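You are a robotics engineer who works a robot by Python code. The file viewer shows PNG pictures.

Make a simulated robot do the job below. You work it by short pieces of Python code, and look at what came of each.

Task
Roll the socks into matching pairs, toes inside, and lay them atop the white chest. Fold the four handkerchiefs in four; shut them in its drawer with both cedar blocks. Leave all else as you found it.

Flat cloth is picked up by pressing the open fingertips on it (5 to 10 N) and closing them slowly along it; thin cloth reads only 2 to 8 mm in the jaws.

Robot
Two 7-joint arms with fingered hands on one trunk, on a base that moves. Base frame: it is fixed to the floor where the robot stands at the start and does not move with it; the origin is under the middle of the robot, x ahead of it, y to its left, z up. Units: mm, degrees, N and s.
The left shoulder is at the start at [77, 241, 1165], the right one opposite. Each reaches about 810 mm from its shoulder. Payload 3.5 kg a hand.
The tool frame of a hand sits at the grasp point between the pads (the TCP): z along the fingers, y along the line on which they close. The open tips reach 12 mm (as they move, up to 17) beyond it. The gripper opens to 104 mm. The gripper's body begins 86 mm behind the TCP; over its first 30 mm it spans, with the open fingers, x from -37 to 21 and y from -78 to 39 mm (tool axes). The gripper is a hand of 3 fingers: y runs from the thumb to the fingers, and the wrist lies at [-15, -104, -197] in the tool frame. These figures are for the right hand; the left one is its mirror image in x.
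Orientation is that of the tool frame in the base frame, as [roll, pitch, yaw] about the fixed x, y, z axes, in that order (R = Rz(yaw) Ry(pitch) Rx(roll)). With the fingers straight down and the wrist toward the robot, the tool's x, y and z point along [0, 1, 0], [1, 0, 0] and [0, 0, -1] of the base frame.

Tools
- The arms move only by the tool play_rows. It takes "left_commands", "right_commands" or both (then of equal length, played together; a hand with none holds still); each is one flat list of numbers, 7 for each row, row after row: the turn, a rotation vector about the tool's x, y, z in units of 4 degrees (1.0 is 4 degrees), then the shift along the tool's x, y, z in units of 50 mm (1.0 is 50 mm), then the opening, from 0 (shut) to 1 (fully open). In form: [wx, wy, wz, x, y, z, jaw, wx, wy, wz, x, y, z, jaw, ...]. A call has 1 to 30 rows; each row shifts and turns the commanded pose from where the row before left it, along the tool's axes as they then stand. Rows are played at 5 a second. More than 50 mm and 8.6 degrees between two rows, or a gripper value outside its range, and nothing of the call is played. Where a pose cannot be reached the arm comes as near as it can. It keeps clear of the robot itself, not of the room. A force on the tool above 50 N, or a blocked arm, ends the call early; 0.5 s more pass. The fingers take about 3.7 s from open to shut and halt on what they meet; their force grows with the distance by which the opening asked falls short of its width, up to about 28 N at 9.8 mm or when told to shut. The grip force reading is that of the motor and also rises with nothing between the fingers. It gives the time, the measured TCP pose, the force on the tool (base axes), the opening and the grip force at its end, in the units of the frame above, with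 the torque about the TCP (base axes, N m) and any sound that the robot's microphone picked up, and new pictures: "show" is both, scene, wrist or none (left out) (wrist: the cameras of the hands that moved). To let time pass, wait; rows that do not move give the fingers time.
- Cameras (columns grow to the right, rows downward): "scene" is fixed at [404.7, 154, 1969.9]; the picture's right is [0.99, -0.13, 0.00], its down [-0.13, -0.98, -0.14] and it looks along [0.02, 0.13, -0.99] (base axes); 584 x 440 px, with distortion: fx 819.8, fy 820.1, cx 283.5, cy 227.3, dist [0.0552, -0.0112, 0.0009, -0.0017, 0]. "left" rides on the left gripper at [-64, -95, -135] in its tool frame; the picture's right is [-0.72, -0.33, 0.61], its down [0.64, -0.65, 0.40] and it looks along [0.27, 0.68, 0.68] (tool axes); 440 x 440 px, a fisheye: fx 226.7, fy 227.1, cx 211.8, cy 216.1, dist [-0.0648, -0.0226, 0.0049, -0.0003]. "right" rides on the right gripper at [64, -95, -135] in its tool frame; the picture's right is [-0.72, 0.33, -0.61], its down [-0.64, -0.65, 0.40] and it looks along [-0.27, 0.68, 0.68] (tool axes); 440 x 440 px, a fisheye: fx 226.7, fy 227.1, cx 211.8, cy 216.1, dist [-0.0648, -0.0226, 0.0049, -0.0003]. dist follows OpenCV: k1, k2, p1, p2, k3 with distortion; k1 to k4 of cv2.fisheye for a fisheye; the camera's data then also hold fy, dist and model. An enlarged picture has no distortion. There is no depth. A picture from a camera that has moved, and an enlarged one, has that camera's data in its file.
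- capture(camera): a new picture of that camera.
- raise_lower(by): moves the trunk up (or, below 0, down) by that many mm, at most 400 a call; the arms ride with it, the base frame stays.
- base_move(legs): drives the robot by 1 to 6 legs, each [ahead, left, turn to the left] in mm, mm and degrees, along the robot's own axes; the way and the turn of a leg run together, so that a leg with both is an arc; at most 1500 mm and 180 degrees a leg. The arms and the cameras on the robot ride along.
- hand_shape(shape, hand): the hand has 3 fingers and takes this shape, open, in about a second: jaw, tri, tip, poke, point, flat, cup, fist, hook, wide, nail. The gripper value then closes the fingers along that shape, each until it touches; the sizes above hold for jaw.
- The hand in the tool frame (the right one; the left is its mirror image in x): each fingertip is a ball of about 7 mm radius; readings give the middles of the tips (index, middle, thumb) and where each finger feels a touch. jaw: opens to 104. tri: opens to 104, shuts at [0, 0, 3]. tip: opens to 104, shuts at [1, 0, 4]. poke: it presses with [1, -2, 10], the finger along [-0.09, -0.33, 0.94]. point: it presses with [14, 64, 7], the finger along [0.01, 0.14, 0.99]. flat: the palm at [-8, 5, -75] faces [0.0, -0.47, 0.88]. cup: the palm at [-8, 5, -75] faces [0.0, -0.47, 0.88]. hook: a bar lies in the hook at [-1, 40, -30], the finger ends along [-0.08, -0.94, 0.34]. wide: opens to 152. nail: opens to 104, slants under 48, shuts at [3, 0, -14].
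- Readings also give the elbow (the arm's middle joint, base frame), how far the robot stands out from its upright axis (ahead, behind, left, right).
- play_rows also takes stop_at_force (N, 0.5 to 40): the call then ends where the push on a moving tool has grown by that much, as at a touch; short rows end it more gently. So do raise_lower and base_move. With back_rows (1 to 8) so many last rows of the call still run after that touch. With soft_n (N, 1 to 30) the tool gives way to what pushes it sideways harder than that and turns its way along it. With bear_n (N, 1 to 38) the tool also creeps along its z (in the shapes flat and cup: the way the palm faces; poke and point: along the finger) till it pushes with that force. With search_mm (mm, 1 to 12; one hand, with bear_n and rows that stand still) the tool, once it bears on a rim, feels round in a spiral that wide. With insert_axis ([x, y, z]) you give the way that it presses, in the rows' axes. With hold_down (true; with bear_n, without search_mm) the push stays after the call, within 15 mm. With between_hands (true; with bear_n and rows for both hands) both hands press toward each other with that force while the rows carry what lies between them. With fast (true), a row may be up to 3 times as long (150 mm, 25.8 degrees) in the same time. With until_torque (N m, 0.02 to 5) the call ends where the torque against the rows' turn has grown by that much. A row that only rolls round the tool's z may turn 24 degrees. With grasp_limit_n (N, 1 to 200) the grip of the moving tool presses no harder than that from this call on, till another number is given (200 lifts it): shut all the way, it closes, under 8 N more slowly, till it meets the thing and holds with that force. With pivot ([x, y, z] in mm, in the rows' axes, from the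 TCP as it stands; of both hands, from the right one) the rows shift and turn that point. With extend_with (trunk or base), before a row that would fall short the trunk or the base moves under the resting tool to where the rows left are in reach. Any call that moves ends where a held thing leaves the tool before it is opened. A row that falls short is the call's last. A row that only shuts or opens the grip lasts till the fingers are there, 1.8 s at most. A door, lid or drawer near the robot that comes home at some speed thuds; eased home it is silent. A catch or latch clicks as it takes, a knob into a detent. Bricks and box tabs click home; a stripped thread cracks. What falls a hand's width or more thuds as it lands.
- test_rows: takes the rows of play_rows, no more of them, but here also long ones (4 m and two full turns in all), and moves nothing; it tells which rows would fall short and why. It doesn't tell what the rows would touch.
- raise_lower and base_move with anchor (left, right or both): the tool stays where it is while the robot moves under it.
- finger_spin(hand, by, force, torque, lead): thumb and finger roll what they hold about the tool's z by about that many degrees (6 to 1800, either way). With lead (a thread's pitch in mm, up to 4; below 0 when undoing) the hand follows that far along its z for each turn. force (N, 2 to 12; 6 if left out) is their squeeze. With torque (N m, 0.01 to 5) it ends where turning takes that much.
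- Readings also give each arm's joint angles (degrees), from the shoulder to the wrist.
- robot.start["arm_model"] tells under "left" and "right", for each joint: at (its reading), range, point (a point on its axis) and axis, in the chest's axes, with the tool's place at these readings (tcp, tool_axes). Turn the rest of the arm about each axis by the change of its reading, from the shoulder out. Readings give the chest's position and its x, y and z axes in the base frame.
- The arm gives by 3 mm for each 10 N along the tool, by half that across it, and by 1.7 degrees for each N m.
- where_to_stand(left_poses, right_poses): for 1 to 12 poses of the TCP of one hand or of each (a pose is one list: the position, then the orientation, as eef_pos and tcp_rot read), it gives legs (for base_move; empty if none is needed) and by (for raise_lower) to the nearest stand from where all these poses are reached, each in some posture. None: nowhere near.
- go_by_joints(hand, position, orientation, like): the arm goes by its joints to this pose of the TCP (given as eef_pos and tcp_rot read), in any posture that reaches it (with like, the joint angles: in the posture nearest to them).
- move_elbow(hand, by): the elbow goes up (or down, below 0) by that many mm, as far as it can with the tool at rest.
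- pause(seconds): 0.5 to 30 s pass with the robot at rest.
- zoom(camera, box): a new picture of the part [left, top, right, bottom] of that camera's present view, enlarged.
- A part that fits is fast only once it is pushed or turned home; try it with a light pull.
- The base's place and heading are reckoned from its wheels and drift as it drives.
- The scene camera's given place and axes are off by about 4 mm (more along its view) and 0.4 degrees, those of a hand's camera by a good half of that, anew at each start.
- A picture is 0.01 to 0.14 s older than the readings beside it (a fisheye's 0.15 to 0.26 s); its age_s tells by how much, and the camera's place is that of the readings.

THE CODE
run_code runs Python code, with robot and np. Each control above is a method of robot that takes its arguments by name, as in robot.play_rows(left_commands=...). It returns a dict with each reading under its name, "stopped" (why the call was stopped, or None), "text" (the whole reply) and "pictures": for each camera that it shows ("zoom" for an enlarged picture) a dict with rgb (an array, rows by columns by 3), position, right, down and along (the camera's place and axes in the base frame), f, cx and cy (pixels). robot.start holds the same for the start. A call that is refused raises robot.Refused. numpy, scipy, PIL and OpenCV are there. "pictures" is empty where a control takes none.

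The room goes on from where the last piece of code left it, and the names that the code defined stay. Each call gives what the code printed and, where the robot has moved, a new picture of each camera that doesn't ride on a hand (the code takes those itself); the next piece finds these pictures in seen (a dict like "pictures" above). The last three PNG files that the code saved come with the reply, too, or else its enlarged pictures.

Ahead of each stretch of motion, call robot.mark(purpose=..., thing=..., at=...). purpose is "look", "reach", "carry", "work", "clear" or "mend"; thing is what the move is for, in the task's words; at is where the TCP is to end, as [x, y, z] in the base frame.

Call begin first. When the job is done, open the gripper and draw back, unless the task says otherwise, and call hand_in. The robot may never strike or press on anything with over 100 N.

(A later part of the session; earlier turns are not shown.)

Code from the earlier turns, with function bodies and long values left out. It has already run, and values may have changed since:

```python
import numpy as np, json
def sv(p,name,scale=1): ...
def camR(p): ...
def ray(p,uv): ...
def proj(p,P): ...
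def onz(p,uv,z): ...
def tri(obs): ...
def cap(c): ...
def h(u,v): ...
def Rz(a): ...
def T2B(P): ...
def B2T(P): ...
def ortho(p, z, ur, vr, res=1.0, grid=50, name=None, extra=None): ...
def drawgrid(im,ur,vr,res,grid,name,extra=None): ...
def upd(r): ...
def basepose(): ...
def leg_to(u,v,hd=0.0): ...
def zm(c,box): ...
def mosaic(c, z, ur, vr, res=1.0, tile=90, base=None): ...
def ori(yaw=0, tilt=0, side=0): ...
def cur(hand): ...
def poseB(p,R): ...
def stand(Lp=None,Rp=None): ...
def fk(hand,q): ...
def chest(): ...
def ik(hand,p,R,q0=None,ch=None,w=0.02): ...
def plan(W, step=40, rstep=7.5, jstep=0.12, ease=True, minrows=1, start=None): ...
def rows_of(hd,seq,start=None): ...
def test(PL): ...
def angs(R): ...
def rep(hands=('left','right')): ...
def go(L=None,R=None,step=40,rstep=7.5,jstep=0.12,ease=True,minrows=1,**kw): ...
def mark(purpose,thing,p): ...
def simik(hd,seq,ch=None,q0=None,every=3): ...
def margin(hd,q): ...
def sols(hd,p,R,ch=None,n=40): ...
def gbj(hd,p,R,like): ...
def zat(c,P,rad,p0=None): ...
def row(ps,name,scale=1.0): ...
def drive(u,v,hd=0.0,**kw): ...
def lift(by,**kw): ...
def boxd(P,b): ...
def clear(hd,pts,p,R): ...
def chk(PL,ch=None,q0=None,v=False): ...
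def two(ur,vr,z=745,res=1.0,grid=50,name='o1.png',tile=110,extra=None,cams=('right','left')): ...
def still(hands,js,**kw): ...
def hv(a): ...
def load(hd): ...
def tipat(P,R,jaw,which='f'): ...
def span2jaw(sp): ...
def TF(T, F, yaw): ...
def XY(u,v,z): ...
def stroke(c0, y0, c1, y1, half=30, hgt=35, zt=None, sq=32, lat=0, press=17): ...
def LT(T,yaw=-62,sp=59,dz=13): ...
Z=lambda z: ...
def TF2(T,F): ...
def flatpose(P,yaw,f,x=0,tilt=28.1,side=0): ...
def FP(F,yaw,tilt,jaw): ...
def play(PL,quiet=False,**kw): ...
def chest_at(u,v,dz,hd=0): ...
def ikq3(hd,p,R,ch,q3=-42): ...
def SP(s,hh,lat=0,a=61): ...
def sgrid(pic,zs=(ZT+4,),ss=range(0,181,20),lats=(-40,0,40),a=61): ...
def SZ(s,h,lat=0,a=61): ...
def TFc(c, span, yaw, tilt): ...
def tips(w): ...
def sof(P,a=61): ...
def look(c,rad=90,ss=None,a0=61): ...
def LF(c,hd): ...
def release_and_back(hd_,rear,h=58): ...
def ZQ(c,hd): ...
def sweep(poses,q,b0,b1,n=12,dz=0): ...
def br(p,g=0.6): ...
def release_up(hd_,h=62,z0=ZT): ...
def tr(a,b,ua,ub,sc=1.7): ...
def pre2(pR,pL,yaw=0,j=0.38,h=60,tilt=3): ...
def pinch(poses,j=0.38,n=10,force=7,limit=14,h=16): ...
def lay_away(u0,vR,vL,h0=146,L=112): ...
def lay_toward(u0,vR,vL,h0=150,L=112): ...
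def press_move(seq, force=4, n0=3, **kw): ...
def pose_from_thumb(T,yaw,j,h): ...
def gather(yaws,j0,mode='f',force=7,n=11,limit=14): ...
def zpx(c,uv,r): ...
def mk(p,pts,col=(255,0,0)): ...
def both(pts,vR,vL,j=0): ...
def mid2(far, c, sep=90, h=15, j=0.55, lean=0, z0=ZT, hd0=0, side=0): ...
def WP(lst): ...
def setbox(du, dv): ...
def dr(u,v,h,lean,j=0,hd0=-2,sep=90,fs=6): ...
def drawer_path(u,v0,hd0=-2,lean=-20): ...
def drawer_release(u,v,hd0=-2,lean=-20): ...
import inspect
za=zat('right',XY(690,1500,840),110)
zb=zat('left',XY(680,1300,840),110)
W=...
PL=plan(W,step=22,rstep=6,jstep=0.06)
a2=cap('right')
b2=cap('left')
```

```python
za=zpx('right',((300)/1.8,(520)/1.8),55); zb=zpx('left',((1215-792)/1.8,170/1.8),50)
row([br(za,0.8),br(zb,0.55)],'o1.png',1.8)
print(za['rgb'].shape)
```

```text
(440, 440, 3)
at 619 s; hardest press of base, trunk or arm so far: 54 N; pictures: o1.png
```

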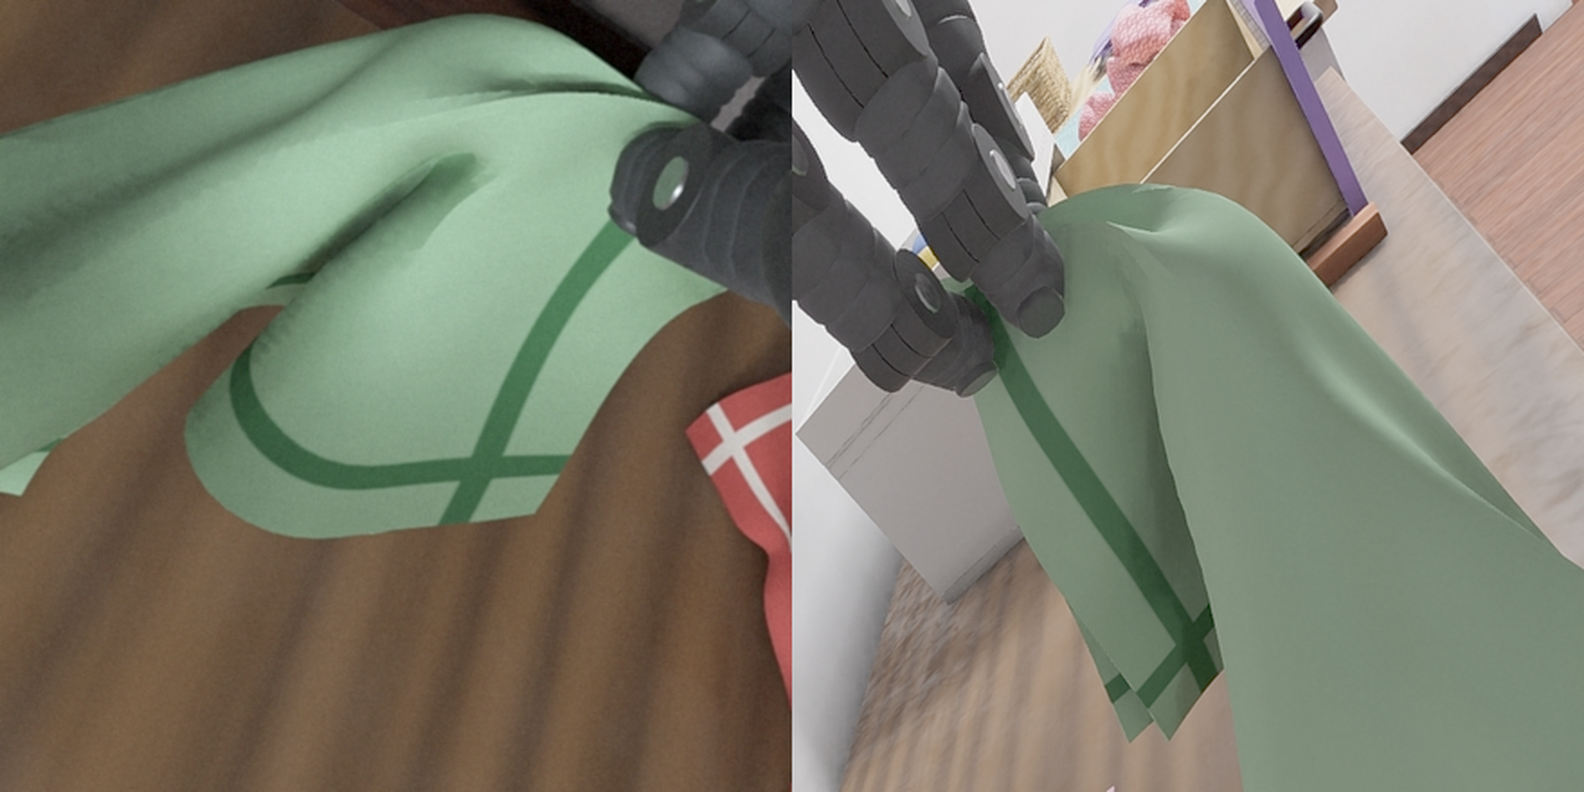

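```python
print('NR tip',tr(za,zb,(537,514),(1130,742),1.8))
print('alt',tr(za,zb,(537,514),(1169,740),1.8))
print('NR stripe end on side edge',tr(za,zb,(566,466),(1110,690),1.8))
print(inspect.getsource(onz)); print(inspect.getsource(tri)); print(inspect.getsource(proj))
def rayT(p,uv):
    d=ray(p,np.array(uv)); return B2T(p['position']),B2T(p['position']+100*d)-B2T(p['position'])
for nm,uv in (('FR tip',(1169,740)),('FR cross',(1190,645)),('FR stripe top',(1000,340))):
    o,d=rayT(zb,(np.array(uv)-[792,0])/1.8)
    print(nm,[ (o+d*(v-o[1])/d[1]).round(0) for v in (1355,1365,1375,1385)])
for nm,uv in (('NR cross',(490,466)),('NR bulge',(186,430)),('NR bottom',(320,538)),('NR stripe b',(240,380))):
    o,d=rayT(za,np.array(uv)/1.8)
    print(nm,[ (o+d*(v-o[1])/d[1]).round(0) for v in (1335,1345,1355,1365)])
```

```text
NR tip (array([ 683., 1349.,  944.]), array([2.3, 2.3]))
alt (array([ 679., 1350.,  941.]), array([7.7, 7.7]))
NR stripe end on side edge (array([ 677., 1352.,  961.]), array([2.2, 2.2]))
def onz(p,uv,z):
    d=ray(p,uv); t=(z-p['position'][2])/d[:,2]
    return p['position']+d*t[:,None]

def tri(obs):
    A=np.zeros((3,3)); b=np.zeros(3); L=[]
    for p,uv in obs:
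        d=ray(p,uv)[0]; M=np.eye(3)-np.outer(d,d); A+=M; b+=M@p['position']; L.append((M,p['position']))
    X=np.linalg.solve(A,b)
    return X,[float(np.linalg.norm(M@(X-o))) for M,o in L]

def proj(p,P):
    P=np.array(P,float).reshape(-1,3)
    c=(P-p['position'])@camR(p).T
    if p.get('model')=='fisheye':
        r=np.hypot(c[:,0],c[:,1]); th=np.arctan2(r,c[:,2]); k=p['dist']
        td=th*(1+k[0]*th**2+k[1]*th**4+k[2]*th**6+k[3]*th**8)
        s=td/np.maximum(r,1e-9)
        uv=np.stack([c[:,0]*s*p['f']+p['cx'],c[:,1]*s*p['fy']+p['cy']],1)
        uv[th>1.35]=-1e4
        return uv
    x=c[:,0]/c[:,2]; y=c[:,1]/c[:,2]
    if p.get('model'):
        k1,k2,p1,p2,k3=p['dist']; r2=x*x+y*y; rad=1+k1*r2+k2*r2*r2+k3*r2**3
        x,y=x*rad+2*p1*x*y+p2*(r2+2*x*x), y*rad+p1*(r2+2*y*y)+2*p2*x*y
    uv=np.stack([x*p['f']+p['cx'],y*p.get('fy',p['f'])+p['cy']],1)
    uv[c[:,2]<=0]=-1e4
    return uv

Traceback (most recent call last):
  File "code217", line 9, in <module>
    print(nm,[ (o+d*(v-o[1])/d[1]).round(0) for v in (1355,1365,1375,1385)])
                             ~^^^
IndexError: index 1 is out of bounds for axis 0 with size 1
at 619 s; hardest press of base, trunk or arm so far: 54 N; pictures: none, as the robot has not moved
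```

```python
def rayT(p,uv):
    d=ray(p,np.array(uv,float))[0]; return B2T(p['position']),B2T(p['position']+100*d)-B2T(p['position'])
for nm,uv in (('NR tip',(1130,742)),('FR tip',(1169,740)),('FR cross',(1190,645)),('FR stripe top',(1000,340)),('front fold edge',(1225,680)),('front fold edge2',(1165,440))):
    o,d=rayT(zb,(np.array(uv)-[792,0])/1.8)
    print(nm,[ (o+d*(v-o[1])/d[1]).round(0) for v in (1350,1365,1380,1395)])
for nm,uv in (('NR tip',(537,514)),('NR cross',(490,466)),('NR bulge',(186,430)),('NR bottom',(320,538)),('NR stripe b',(240,380))):
    o,d=rayT(za,np.array(uv)/1.8)
    print(nm,[ (o+d*(v-o[1])/d[1]).round(0) for v in (1335,1345,1355,1365)])
a3=cap('right'); b3=cap('left')
zc=zpx('left',((1215-792)/1.8,170/1.8),50); zd=zpx('right',((300)/1.8,(520)/1.8),55)
row([br(zd,0.8),br(zc,0.55)],'o1.png',1.8)
```

```text
NR tip [array([ 681., 1350.,  943.]), array([ 676., 1365.,  951.]), array([ 672., 1380.,  958.]), array([ 667., 1395.,  965.])]
FR tip [array([ 672., 1350.,  937.]), array([ 668., 1365.,  944.]), array([ 664., 1380.,  952.]), array([ 660., 1395.,  960.])]
FR cross [array([ 653., 1350.,  955.]), array([ 650., 1365.,  962.]), array([ 647., 1380.,  968.]), array([ 644., 1395.,  975.])]
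FR stripe top [array([ 648., 1350., 1034.]), array([ 645., 1365., 1036.]), array([ 643., 1380., 1038.]), array([ 640., 1395., 1040.])]
front fold edge [array([ 652., 1350.,  941.]), array([ 649., 1365.,  949.]), array([ 646., 1380.,  956.]), array([ 643., 1395.,  964.])]
front fold edge2 [array([ 632., 1350.,  997.]), array([ 630., 1365., 1001.]), array([ 629., 1380., 1005.]), array([ 627., 1395., 1009.])]
NR tip [array([ 664., 1335.,  982.]), array([ 679., 1345.,  956.]), array([ 695., 1355.,  930.]), array([ 710., 1365.,  904.])]
NR cross [array([ 648., 1335.,  991.]), array([ 661., 1345.,  967.]), array([ 674., 1355.,  942.]), array([ 688., 1365.,  918.])]
NR bulge [array([ 612., 1335.,  960.]), array([ 620., 1345.,  931.]), array([ 628., 1355.,  902.]), array([ 636., 1365.,  873.])]
NR bottom [array([ 648., 1335.,  936.]), array([ 662., 1345.,  903.]), array([ 675., 1355.,  871.]), array([ 688., 1365.,  838.])]
NR stripe b [array([ 609., 1335.,  985.]), array([ 617., 1345.,  960.]), array([ 625., 1355.,  934.]), array([ 632., 1365.,  909.])]
at 619 s; hardest press of base, trunk or arm so far: 54 N; pictures: o1.png
```

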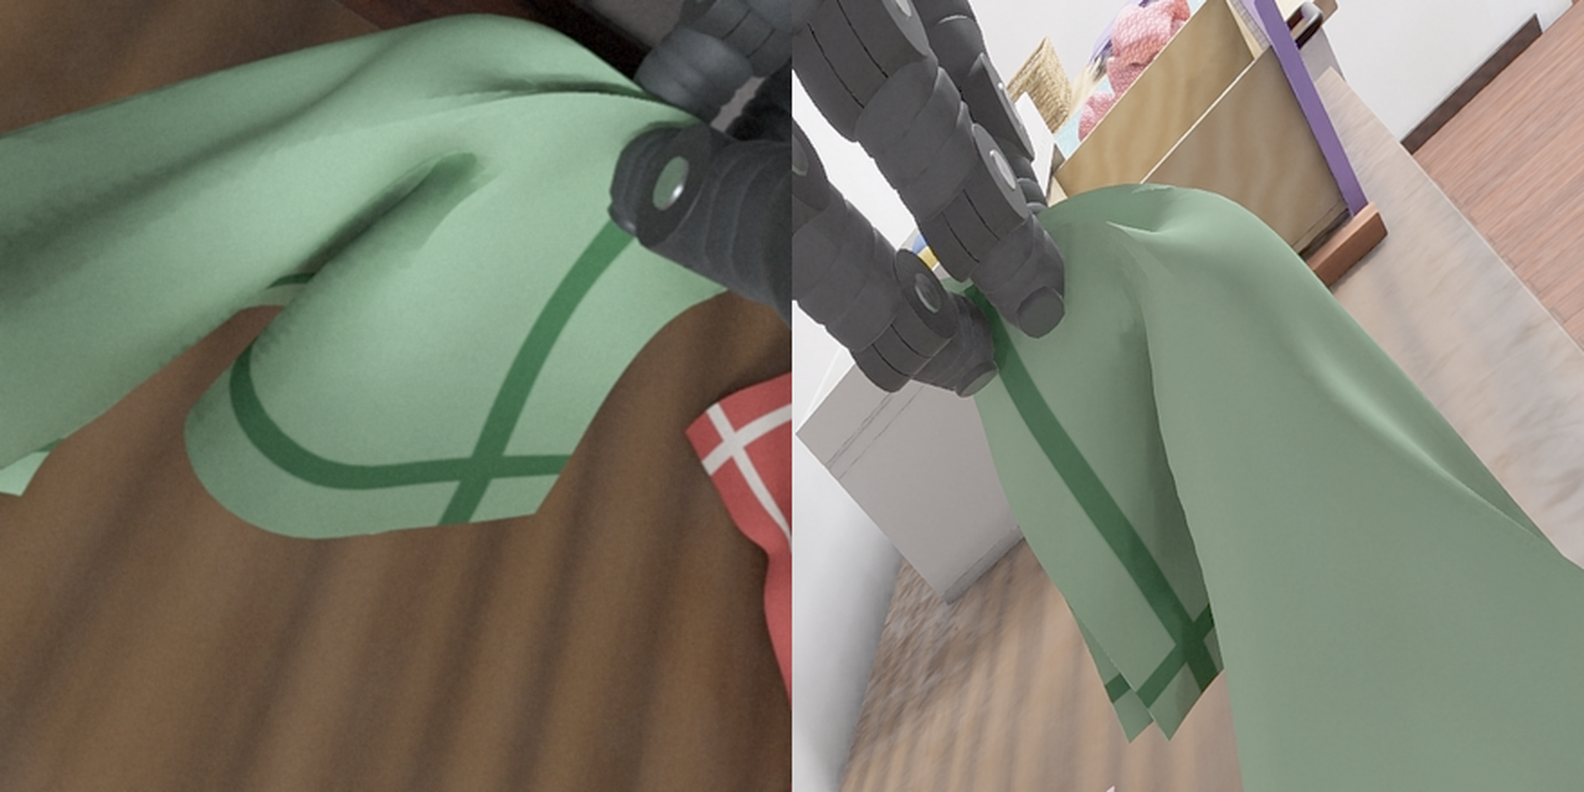

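```python
za=zpx('right',((175)/1.8,(510)/1.8),45); zb=zpx('left',((1350-792)/1.8,300/1.8),60)
row([br(za,0.8),br(zb,0.55)],'o1.png',1.8)
```

```text
at 619 s; hardest press of base, trunk or arm so far: 54 N; pictures: o1.png
```

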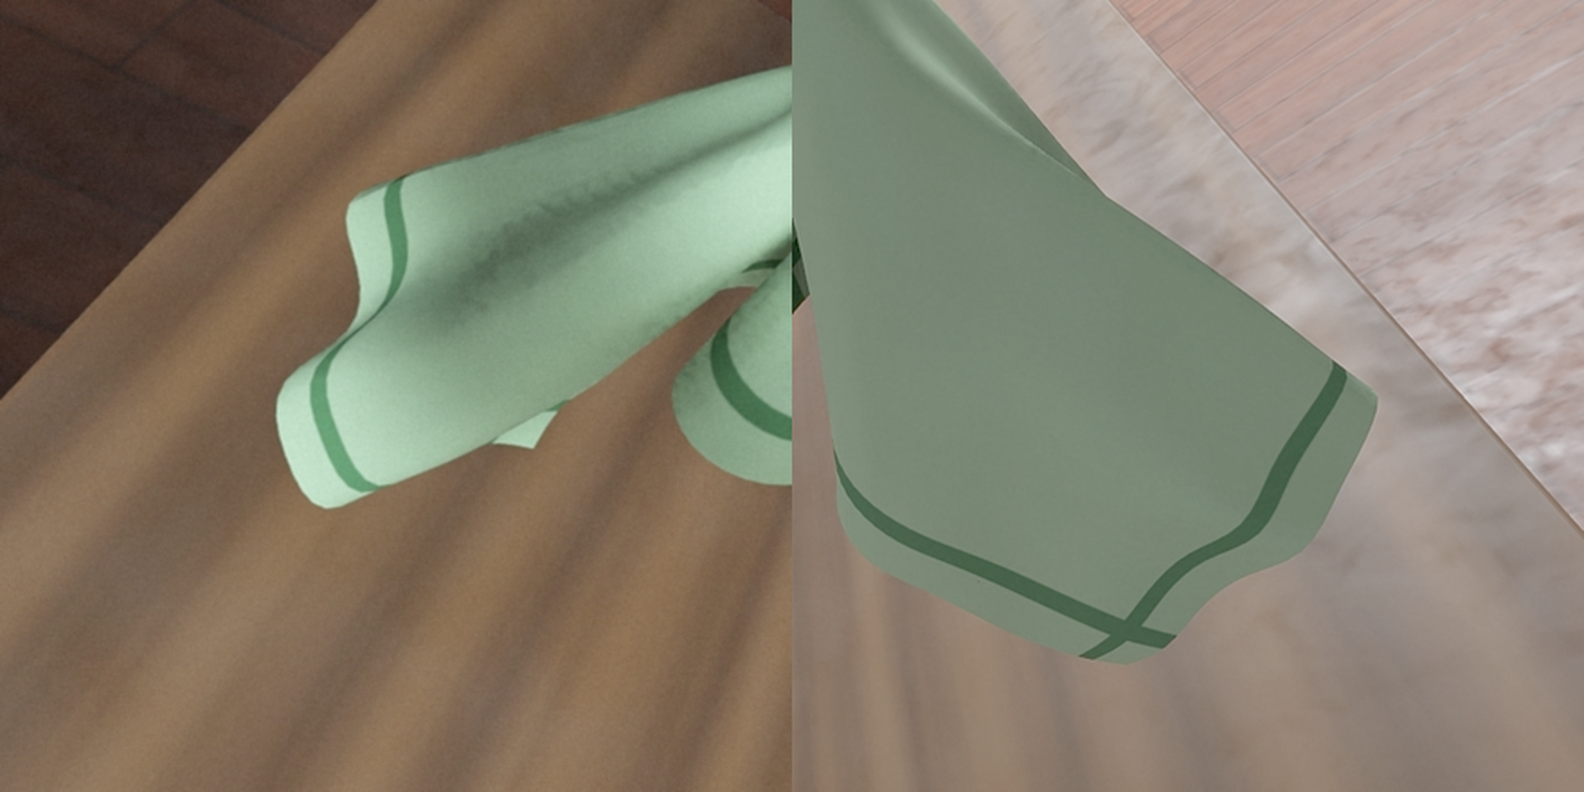

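```python
print(tr(za,zb,(533,448),(1140,662),1.8))
print('crease bottom',tr(za,zb,(348,205),(1377,400),1.8))
print('stripe at crease',tr(za,zb,(400,178),(1338,367),1.8))
print(tr(za,zb,(557,405),(1090,657),1.8),tr(za,zb,(557,405),(1172,640),1.8))
for nm,uv in (('cross',(1128,634)),('bottom',(1140,662)),('e1',(1310,548)),('e2',(860,555))):
    o,d=rayT(zb,(np.array(uv)-[792,0])/1.8)
    print(nm,[ (o+d*(v-o[1])/d[1]).round(0) for v in (1350,1365,1380,1395,1410)])
for nm,uv in (('tip',(533,448)),('b',(328,508)),('c',(278,400))):
    o,d=rayT(za,np.array(uv)/1.8)
    print(nm,[ (o+d*(z-o[2])/d[2]).round(0) for z in (790,810,830,850)])
```

```text
(array([ 630., 1376.,  750.]), array([4.4, 4.4]))
crease bottom (array([ 544., 1391.,  839.]), array([3.9, 3.9]))
stripe at crease (array([ 550., 1394.,  860.]), array([3.7, 3.7]))
(array([ 635., 1384.,  772.]), array([3.8, 3.8])) (array([ 621., 1385.,  770.]), array([9.9, 9.9]))
cross [array([ 626., 1350.,  734.]), array([ 625., 1365.,  753.]), array([ 624., 1380.,  773.]), array([ 622., 1395.,  792.]), array([ 621., 1410.,  811.])]
bottom [array([ 628., 1350.,  713.]), array([ 627., 1365.,  733.]), array([ 625., 1380.,  754.]), array([ 624., 1395.,  774.]), array([ 622., 1410.,  795.])]
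e1 [array([ 559., 1350.,  739.]), array([ 561., 1365.,  758.]), array([ 563., 1380.,  777.]), array([ 566., 1395.,  796.]), array([ 568., 1410.,  815.])]
e2 [array([ 691., 1350.,  844.]), array([ 685., 1365.,  857.]), array([ 680., 1380.,  870.]), array([ 675., 1395.,  883.]), array([ 670., 1410.,  896.])]
tip [array([ 627., 1365.,  790.]), array([ 623., 1360.,  810.]), array([ 619., 1354.,  830.]), array([ 615., 1349.,  850.])]
b [array([ 586., 1336.,  790.]), array([ 585., 1333.,  810.]), array([ 583., 1329.,  830.]), array([ 581., 1325.,  850.])]
c [array([ 561., 1356.,  790.]), array([ 561., 1351.,  810.]), array([ 561., 1346.,  830.]), array([ 560., 1342.,  850.])]
at 619 s; hardest press of base, trunk or arm so far: 54 N; pictures: none, as the robot has not moved
```

```python
P=XY(621,1413,816)
for y in (-30,-45,-60,-75,-90):
    for s in (-45,-55,-65):
        R=ori(y,0,s); PL=plan({'left':[(P-70*R[:,2]+25*hv(90),R,0.4),(P,R,0.4)]})
        print(y,s,end=' '); chk(PL)
```

```text
-30 -45 left rows 12 ikerr 0.0 jmargin 40 clear ('hand-table', 97, 11) q [ 72.  51. -98. 104. 100. -14.  19.] elb [ 470. 1808. 1066.]
-30 -55 left rows 13 ikerr 0.0 jmargin 26 clear ('hand-table', 83, 12) q [ 60.  51. -85.  97. 131. -21. -13.] elb [ 451. 1807. 1034.]
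-30 -65 left rows 14 ikerr 0.0 jmargin 13 clear ('hand-table', 68, 13) q [ 51.  48. -77.  90. 147. -30. -27.] elb [ 439. 1798. 1007.]
-45 -45 left rows 11 ikerr 0.0 jmargin 36 clear ('hand-table', 97, 10) q [ 66.  46. -86.  92. 121. -35. -13.] elb [ 478. 1787. 1044.]
-45 -55 left rows 12 ikerr 0.0 jmargin 25 clear ('hand-table', 83, 11) q [ 61.  44. -81.  84. 135. -42. -23.] elb [ 473. 1777. 1024.]
-45 -65 left rows 13 ikerr 0.0 jmargin 17 clear ('hand-table', 68, 12) q [ 57.  40. -77.  75. 145. -51. -29.] elb [ 470. 1763. 1004.]
-60 -45 left rows 10 ikerr 0.0 jmargin 33 clear ('hand-table', 97, 9) q [ 67.  38. -83.  79. 127. -53. -27.] elb [ 499. 1752. 1036.]
-60 -55 left rows 11 ikerr 0.0 jmargin 26 clear ('hand-table', 83, 10) q [ 64.  34. -80.  68. 135. -62. -31.] elb [ 501. 1734. 1020.]
-60 -65 left rows 13 ikerr 0.0 jmargin 21 clear ('hand-table', 68, 12) q [ 62.  29. -77.  56. 142. -72. -34.] elb [ 502. 1709. 1004.]
-75 -45 left rows 10 ikerr 0.0 jmargin 33 clear ('hand-table', 97, 9) q [ 70.  29. -82.  64. 128. -70. -38.] elb [ 523. 1706. 1035.]
-75 -55 left rows 11 ikerr 0.0 jmargin 19 clear ('hand-table', 83, 10) q [ 68.  22. -80.  49. 133. -81. -41.] elb [ 526. 1674. 1022.]
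-75 -65 left rows 13 ikerr 24.4 jmargin 9 clear ('hand-table', 68, 12) q [ 67.  12. -78.  26. 137. -95. -45.] elb [ 531. 1619. 1014.]
-90 -45 left rows 10 ikerr 0.0 jmargin 17 clear ('hand-table', 97, 9) q [ 73.  17. -83.  47. 127. -86. -50.] elb [ 541. 1646. 1038.]
-90 -55 left rows 12 ikerr 22.2 jmargin 9 clear ('hand-table', 83, 11) q [  73.    1.  -83.   11.  130. -103.  -60.] elb [ 540. 1559. 1038.]
-90 -65 left rows 13 ikerr 47.1 jmargin 9 clear ('hand-table', 68, 12) q [  72.    1.  -83.   11.  133. -106.  -55.] elb [ 537. 1564. 1030.]
at 619 s; hardest press of base, trunk or arm so far: 54 N; pictures: none, as the robot has not moved
```

```python
P=XY(621,1413,816); R=ori(-65,0,-56)
pre=P+65*hv(30)+XY(0,12,8)
PL=plan({'left':[(XY(700,1500,880),ori(-68,4,-30),0.45),(pre,R,0.42)]},step=30,rstep=7,jstep=0.06); chk(PL); print(test(PL).split('\n')[0])
mark('reach','green handkerchief',P)
play(PL)
zb0=zb
zb=zat('left',P,70); b=cap('left')
row([br(b,0.7),br(zb,0.6)],'o1.png',1.8)
```

```text
left rows 10 ikerr 0.0 jmargin 27 clear ('hand-table', 90, 9) q [ 71.  20. -78.  30. 137. -87. -45.] elb [ 535. 1663. 1033.]
every row is in reach
left p [ 677.4 1458.5  824.2] yaw/tilt/side [-65.    0.4 -56. ] F [-0.3 -0.  -1.8] w 44.4 grip 0.1 tips [[-6.2, 28.7, 4.1], [11.3, 28.0, 4.5], [-0.5, -29.8, 3.2]] q [70.3, 20.4, -77.0, 30.9, 136.4, -87.0, -45.0] elb [ 533. 1664. 1032.]
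t 621.5 stopped None []
at 622 s; hardest press of base, trunk or arm so far: 54 N; pictures: scene, o1.png
```

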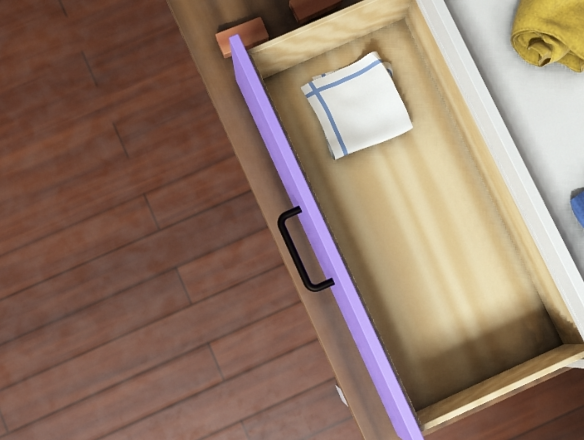

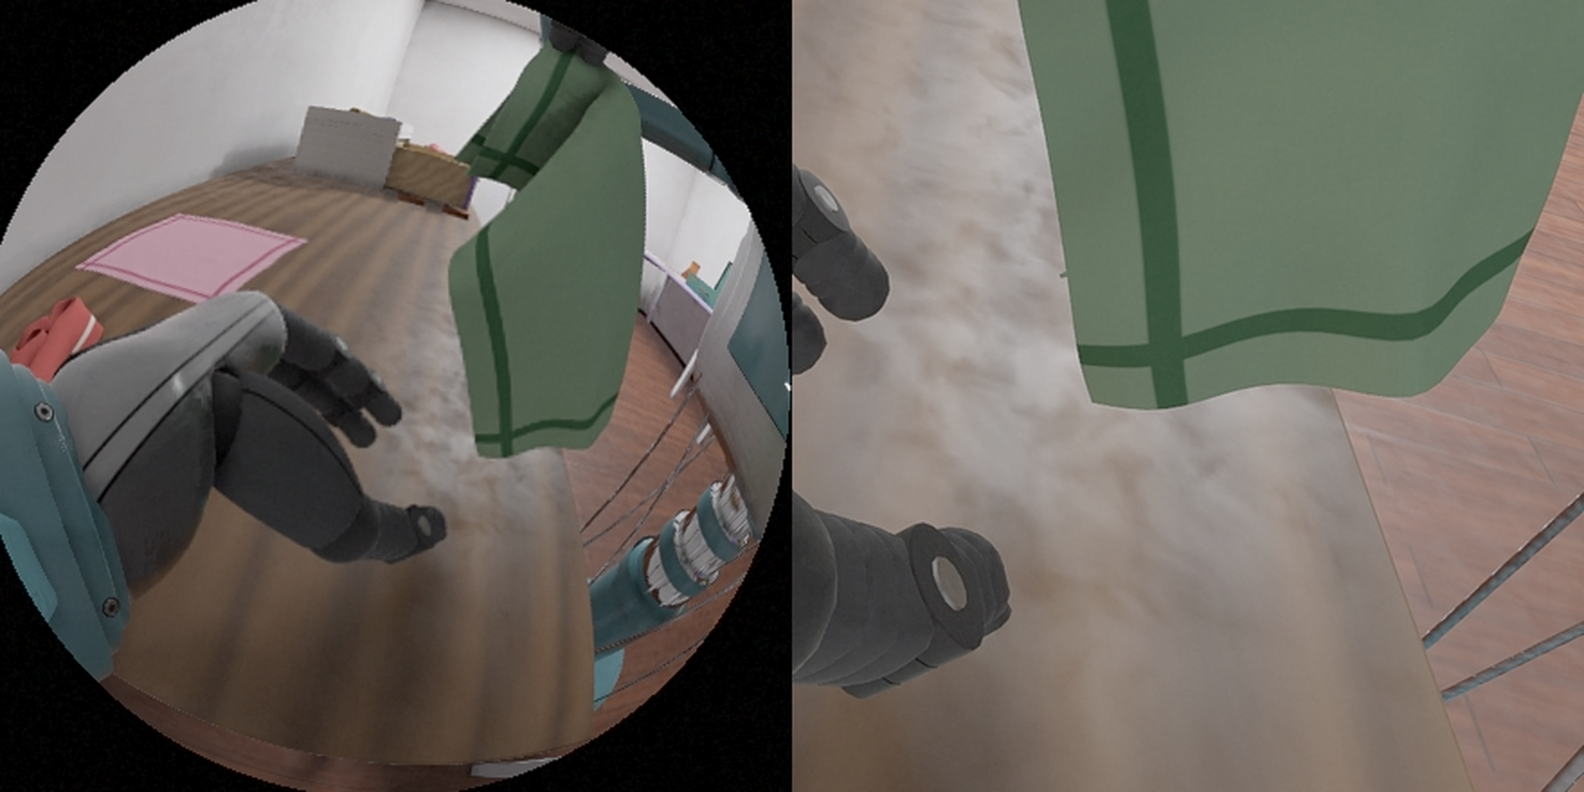

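```python
def t2(p1,u1,p2,u2,sc=1.8,off=(792,792)):
    X,e=tri([(p1,(np.array(u1)-[off[0],0])/sc),(p2,(np.array(u2)-[off[1],0])/sc)]); return B2T(X).round(0),np.round(e,1)
print('cross',t2(zb0,(1128,634),zb,(1165,351)))
print('stripe end hem',t2(zb0,(1172,640),zb,(1170,407)))
print('stripe end side',t2(zb0,(1090,657),zb,(1080,355)))
print('tip',t2(zb0,(1135,664),zb,(1093,403)))
print('e1',t2(zb0,(1310,548),zb,(1435,392)))
print('NL tip',t2(za,(533,448),zb,(1060,275),off=(0,792)))
print(B2T(zb0['position']).round(0),B2T(zb['position']).round(0))
print('e2',t2(zb0,(860,555),b,(448,265),off=(792,0)))
```

```text
cross (array([ 619., 1425.,  830.]), array([0., 0.]))
stripe end hem (array([ 610., 1422.,  814.]), array([0.6, 0.6]))
stripe end side (array([ 632., 1420.,  820.]), array([0.5, 0.5]))
tip (array([ 623., 1418.,  805.]), array([0.1, 0.1]))
e1 (array([ 572., 1432.,  842.]), array([0.2, 0.2]))
NL tip (array([ 624., 1364.,  797.]), array([1.7, 1.7]))
[ 601. 1614. 1072.] [ 705. 1577.  954.]
e2 (array([ 674., 1406.,  897.]), array([4.3, 4.3]))
at 622 s; hardest press of base, trunk or arm so far: 54 N; pictures: none, as the robot has not moved
```

```python
P=XY(619,1424,831); R=ori(-65,0,-56)
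PL=plan({'left':[(XY(650,1430,823),R,0.42),(P,R,0.36)]},step=20,jstep=0.06); chk(PL)
mark('reach','green handkerchief',P)
PL['left']+=[(P,R,j) for j in (0.3,0.24,0.18,0.12,0.06,0,0,0)]
play(PL,grasp_limit_n=14)
zb=zat('left',P,70); b=cap('left')
row([br(b,0.7),br(zb,0.6)],'o1.png',1.8)
```

```text
left rows 5 ikerr 0.0 jmargin 28 clear ('hand-table', 89, 0) q [ 66.  33. -78.  65. 135. -70. -32.] elb [ 506. 1728. 1024.]
left p [ 619.3 1423.2  830.1] yaw/tilt/side [-64.5  -0.5 -56. ] F [-0.4  0.2 -1.8] w 4.5 grip 13.9 tips [[-7.7, 8.0, 3.4], [11.5, 7.1, 2.0], [1.0, -3.2, 1.6]] q [66.7, 33.0, -80.3, 65.2, 136.2, -68.9, -32.8] elb [ 508. 1728. 1028.]
t 626.7 stopped None []
at 627 s; hardest press of base, trunk or arm so far: 54 N; pictures: scene, o1.png
```

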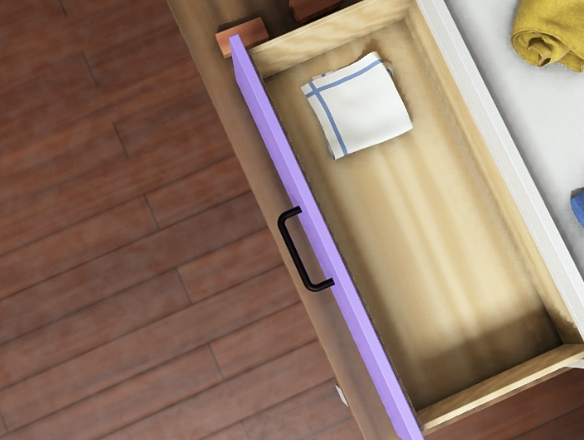

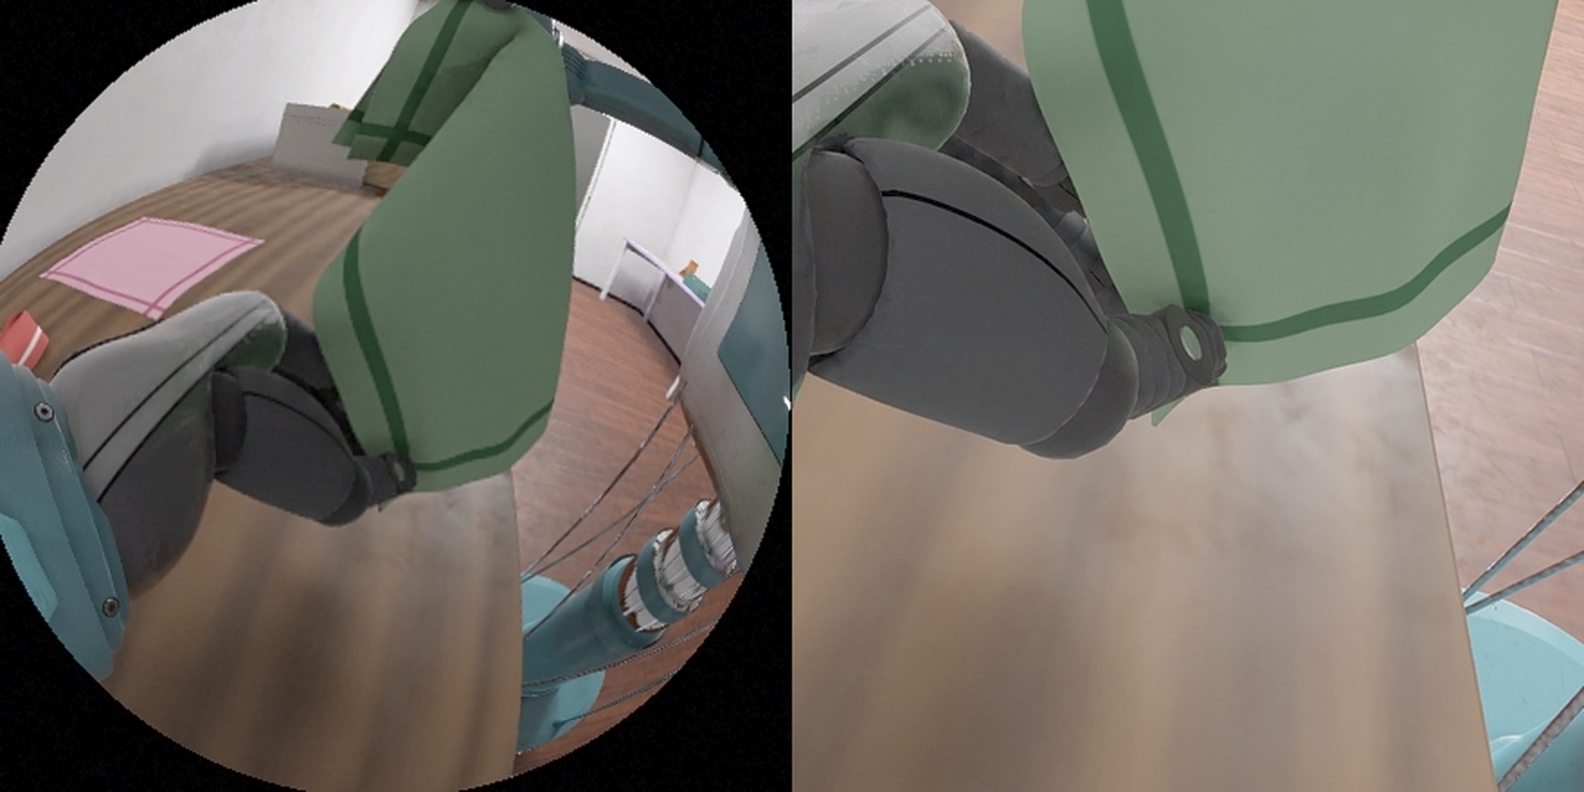

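```python
W={'left':[(XY(625,1475,900),ori(-50,5,-38),0),(XY(632,1490,985),ori(-35,10,-18),0),(XY(640,1460,1077),ori(-25,18,0),0)],
   'right':[(XY(630,1335,1020),ori(55,8,0),0.0),(XY(615,1305,985),ori(25,6,12),0.35),(XY(570,1270,930),ori(-15,4,30),0.45)]}
PL=plan(W,step=22,rstep=6,jstep=0.06); chk(PL); print(test(PL).split('\n')[0])
print([ (round(np.linalg.norm(a[0]-b[0])),round(b[2],2)) for a,b in zip(PL['left'],PL['right'])])
mark('mend','green handkerchief',XY(640,1460,1077))
play(PL)
upd(robot.pause(seconds=1.5))
a2=cap('right'); b2=cap('left'); row([br(a2,0.8),br(b2,0.8)],'o1.png',1.8)
```

```text
left rows 20 ikerr 0.0 jmargin 3 clear ('hand-table', 109, 0) q [102.  54. -76. 141.  53. -77.  69.] elb [ 485. 1816. 1183.]
right rows 20 ikerr 20.3 jmargin 2 clear ('fore-table', 148, 19) q [  23.   14.  -33.  142.    5. -100.   64.] elb [ 323. 1059.  885.]
right hand would fall short: row 18, 19, 20 (row 18: joint 4 at its end (1 is at the shoulder); short by 4.0 mm and 1.0 degrees; the last pose is in reach with the trunk moved by 50.0 mm; with extend_with the robot looks for a place from which the rows are in reach)
[(211, 0.0), (204, 0.0), (198, 0.0), (193, 0.0), (188, 0.0), (183, 0.01), (179, 0.07), (177, 0.13), (177, 0.2), (179, 0.26), (184, 0.32), (189, 0.36), (196, 0.37), (204, 0.39), (212, 0.4), (220, 0.41), (228, 0.42), (236, 0.43), (243, 0.44), (250, 0.45)]
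!! ['right hand out of reach, approached as far as the arm can: row 18 (row 18: joint 4 at its end (1 is at the shoulder); short by 4.0 mm and 1.0 degrees)']
left p [ 638.2 1469.1 1062.7] yaw/tilt/side [-27.   16.7  -3. ] F [-0.2  0.8 -0.4] w 4.2 grip 14.0 tips [[-7.1, 7.5, 4.3], [11.8, 5.2, 2.2], [1.0, -3.2, 1.6]] q [104.3, 59.2, -82.3, 140.9, 54.0, -67.9, 68.4] elb [ 464. 1835. 1188.]
right p [ 582.5 1277.3  941.9] yaw/tilt/side [-6.7  5.2 26.4] F [ 0.2 -0.6  0.2] w 44.1 grip 0.0 tips [[6.2, 28.5, 3.9], [-10.8, 29.7, 4.5], [-1.7, -30.2, 3.2]] q [62.6, 42.7, -70.6, 143.8, 24.0, -86.6, 100.7] elb [ 420.  926. 1033.]
t 631.4 stopped None []
at 633 s; hardest press of base, trunk or arm so far: 54 N; pictures: scene, o1.png
```

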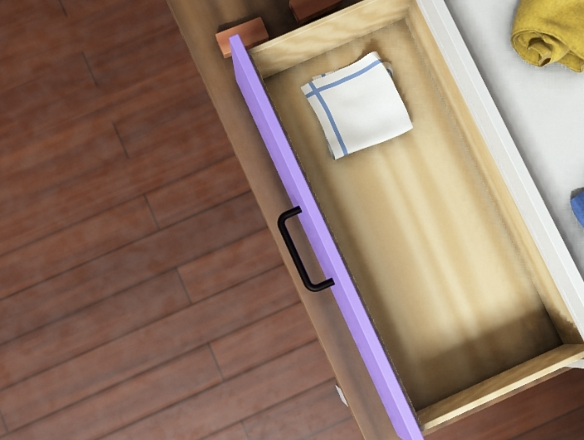

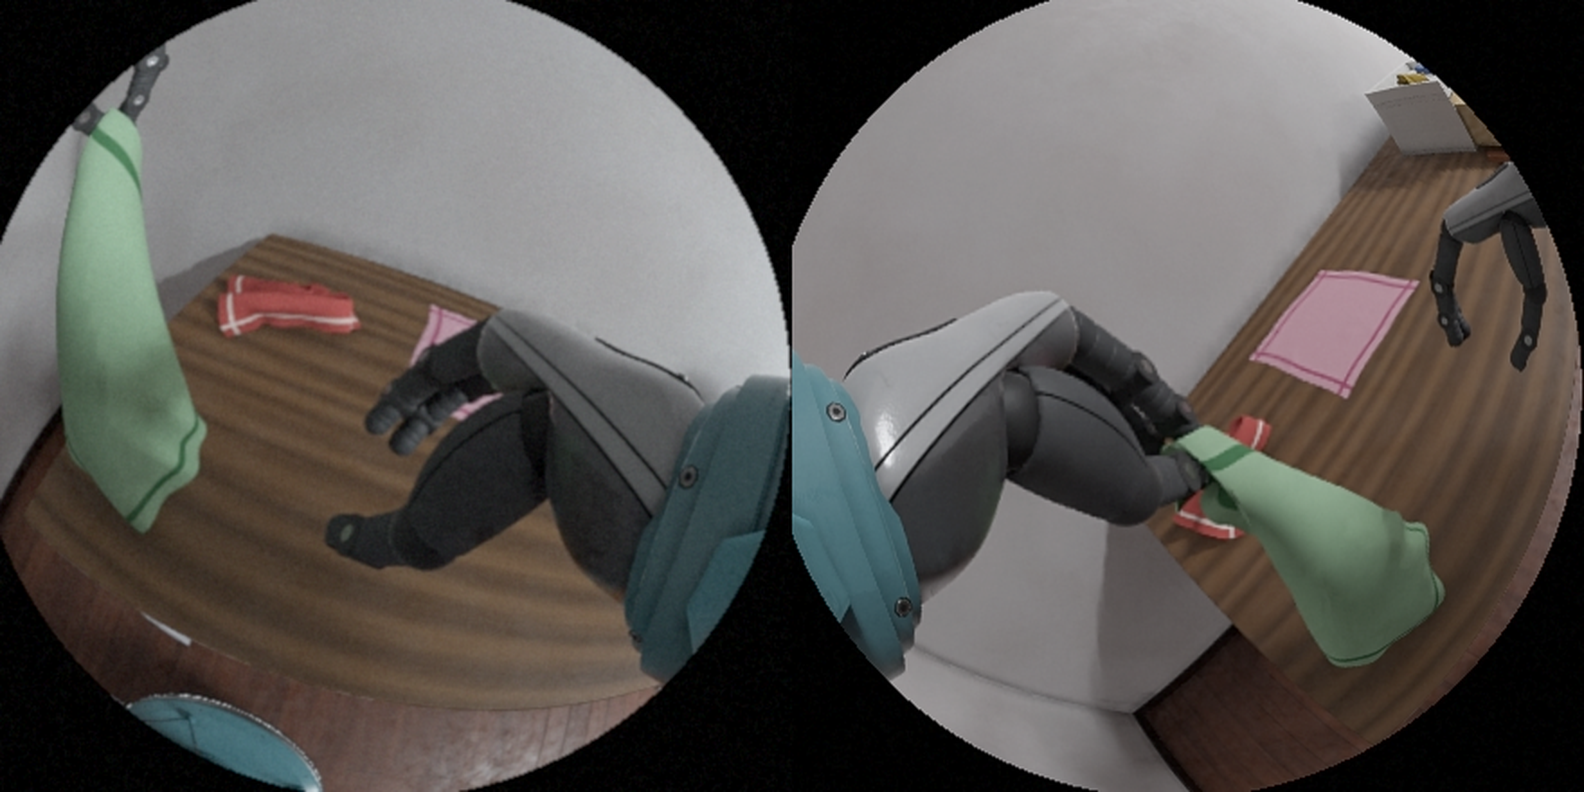

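```python
za=zpx('right',(130/1.8,420/1.8),70); zb=zpx('left',((1330-792)/1.8,560/1.8),75)
row([br(za,0.8),br(zb,0.7)],'o1.png',1.8)
print(tr(a2,b2,(142,530),(1444,592),1.8), tr(a2,b2,(203,425),(1425,527),1.8), tr(a2,b2,(68,450),(1340,665),1.8))
```

```text
(array([ 566., 1426.,  783.]), array([0.8, 0.8])) (array([ 614., 1390.,  865.]), array([15., 15.])) (array([ 603., 1534.,  792.]), array([8.6, 8.6]))
at 634 s; hardest press of base, trunk or arm so far: 54 N; pictures: o1.png
```

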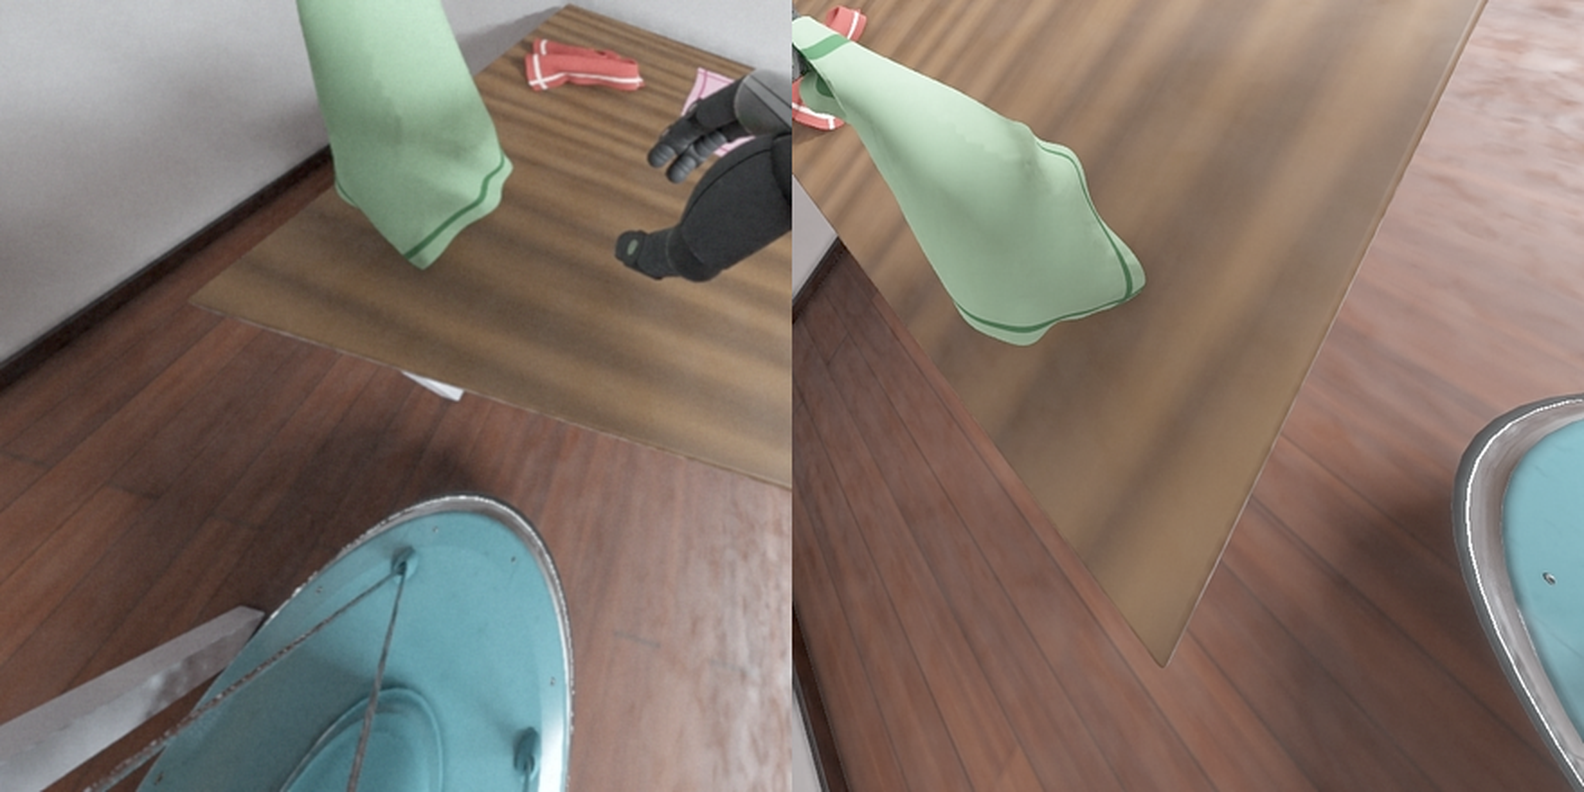

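```python
for y in (-100,-115,-130):
    W={'left':[(XY(700,1440,1085),ori(y,10,0),0)],'right':[(XY(700,1240,920),ori(-5,0,38),0.42)]}
    PL=plan(W,step=22,rstep=6,jstep=0.06); chk(PL); print(test(PL).split('\n')[0])
```

```text
left rows 15 ikerr 0.0 jmargin 5 clear ('hand-table', 363, 0) q [ 99.  37. -71.  81. 123. -78. -51.] elb [ 537. 1746. 1176.]
right rows 15 ikerr 2.8 jmargin 2 clear ('hand-table', 209, 14) q [ 62.  48. -64. 114.  46. -49.  80.] elb [ 403.  904. 1045.]
every row is in reach
left rows 17 ikerr 0.0 jmargin 5 clear ('fore2-wall', 358, 16) q [ 99.  30. -71.  68. 127. -91. -66.] elb [ 553. 1711. 1179.]
right rows 17 ikerr 3.3 jmargin 2 clear ('hand-table', 209, 16) q [ 62.  48. -64. 114.  46. -50.  80.] elb [ 402.  905. 1044.]
every row is in reach
left rows 20 ikerr 0.0 jmargin 5 clear ('fore2-wall', 330, 19) q [ 101.   22.  -72.   54.  129. -104.  -81.] elb [ 565. 1668. 1187.]
right rows 20 ikerr 3.9 jmargin 2 clear ('hand-table', 209, 19) q [ 61.  48. -63. 114.  46. -50.  79.] elb [ 402.  906. 1042.]
every row is in reach
at 634 s; hardest press of base, trunk or arm so far: 54 N; pictures: scene
```

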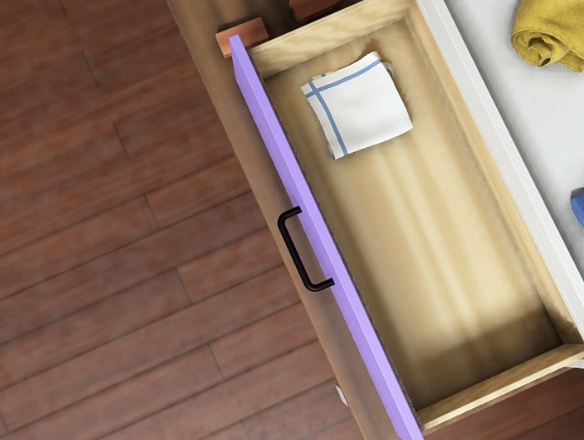

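```python
W={'left':[(XY(700,1440,1085),ori(-115,10,0),0)],'right':[(XY(710,1250,915),ori(0,0,38),0.42)]}
PL=plan(W,step=22,rstep=6,jstep=0.06)
mark('reach','green handkerchief',XY(710,1250,915))
play(PL)
upd(robot.pause(seconds=1.5))
a2=cap('right'); b2=cap('left'); row([br(a2,0.8),br(b2,0.8)],'o1.png',1.8)
```

```text
left p [ 699.9 1439.9 1085.5] yaw/tilt/side [-115.2    9.8    0.1] F [-0.2  0.3 -0.4] w 4.2 grip 14.3 tips [[-7.0, 6.7, 3.7], [11.4, 7.0, 1.5], [1.7, -3.1, 1.5]] q [101.1, 30.2, -73.7, 68.0, 129.4, -90.1, -66.9] elb [ 552. 1712. 1184.]
right p [ 710.1 1249.7  914.7] yaw/tilt/side [ 0.3  0.1 38.2] F [-0.5 -1.4 -0.3] w 44.1 grip 0.1 tips [[6.2, 28.5, 3.9], [-10.8, 29.7, 4.5], [-0.2, -30.6, 2.6]] q [66.0, 46.6, -68.1, 108.5, 53.3, -44.3, 71.5] elb [ 416.  910. 1052.]
t 637.5 stopped None []
at 639 s; hardest press of base, trunk or arm so far: 54 N; pictures: scene, o1.png
```

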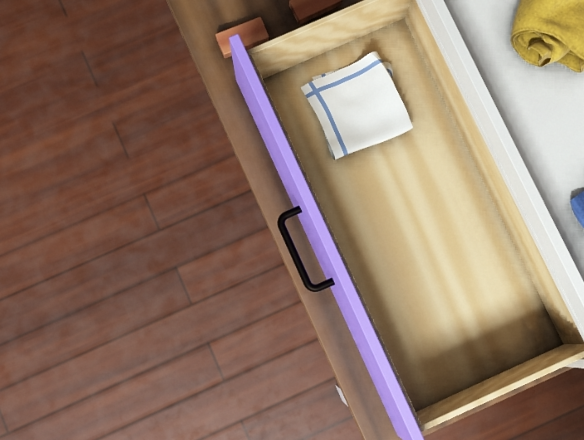

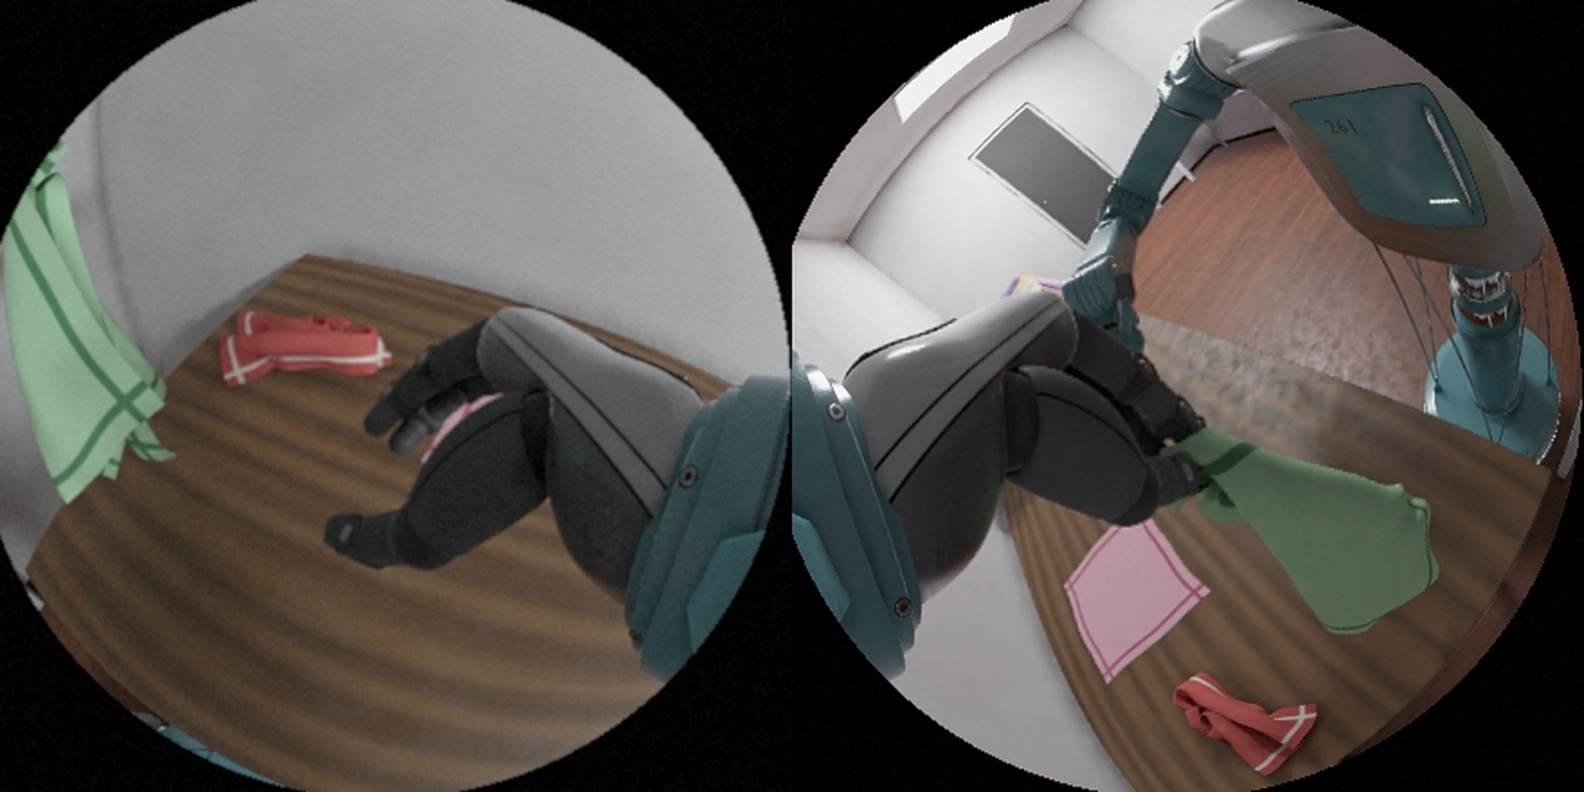

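```python
za=zpx('right',(110/1.8,370/1.8),60); zt=zpx('right',(90/1.8,230/1.8),50)
row([br(za,0.8),br(zt,0.8)],'o1.png',1.8)
o,d=rayT(a2,np.array((124,403))/1.8); pl=cur('left')[0]
for t in np.arange(2.4,3.8,0.15):
    X=o+d*t; print(X.round(0),round(np.linalg.norm(X-pl)))
```

```text
[ 692. 1392.  916.] 176
[ 697. 1403.  907.] 182
[ 702. 1414.  898.] 189
[ 707. 1425.  889.] 197
[ 712. 1436.  880.] 205
[ 717. 1447.  871.] 215
[ 721. 1458.  862.] 225
[ 726. 1469.  853.] 235
[ 731. 1480.  844.] 246
[ 736. 1491.  835.] 258
at 641 s; hardest press of base, trunk or arm so far: 54 N; pictures: o1.png
```

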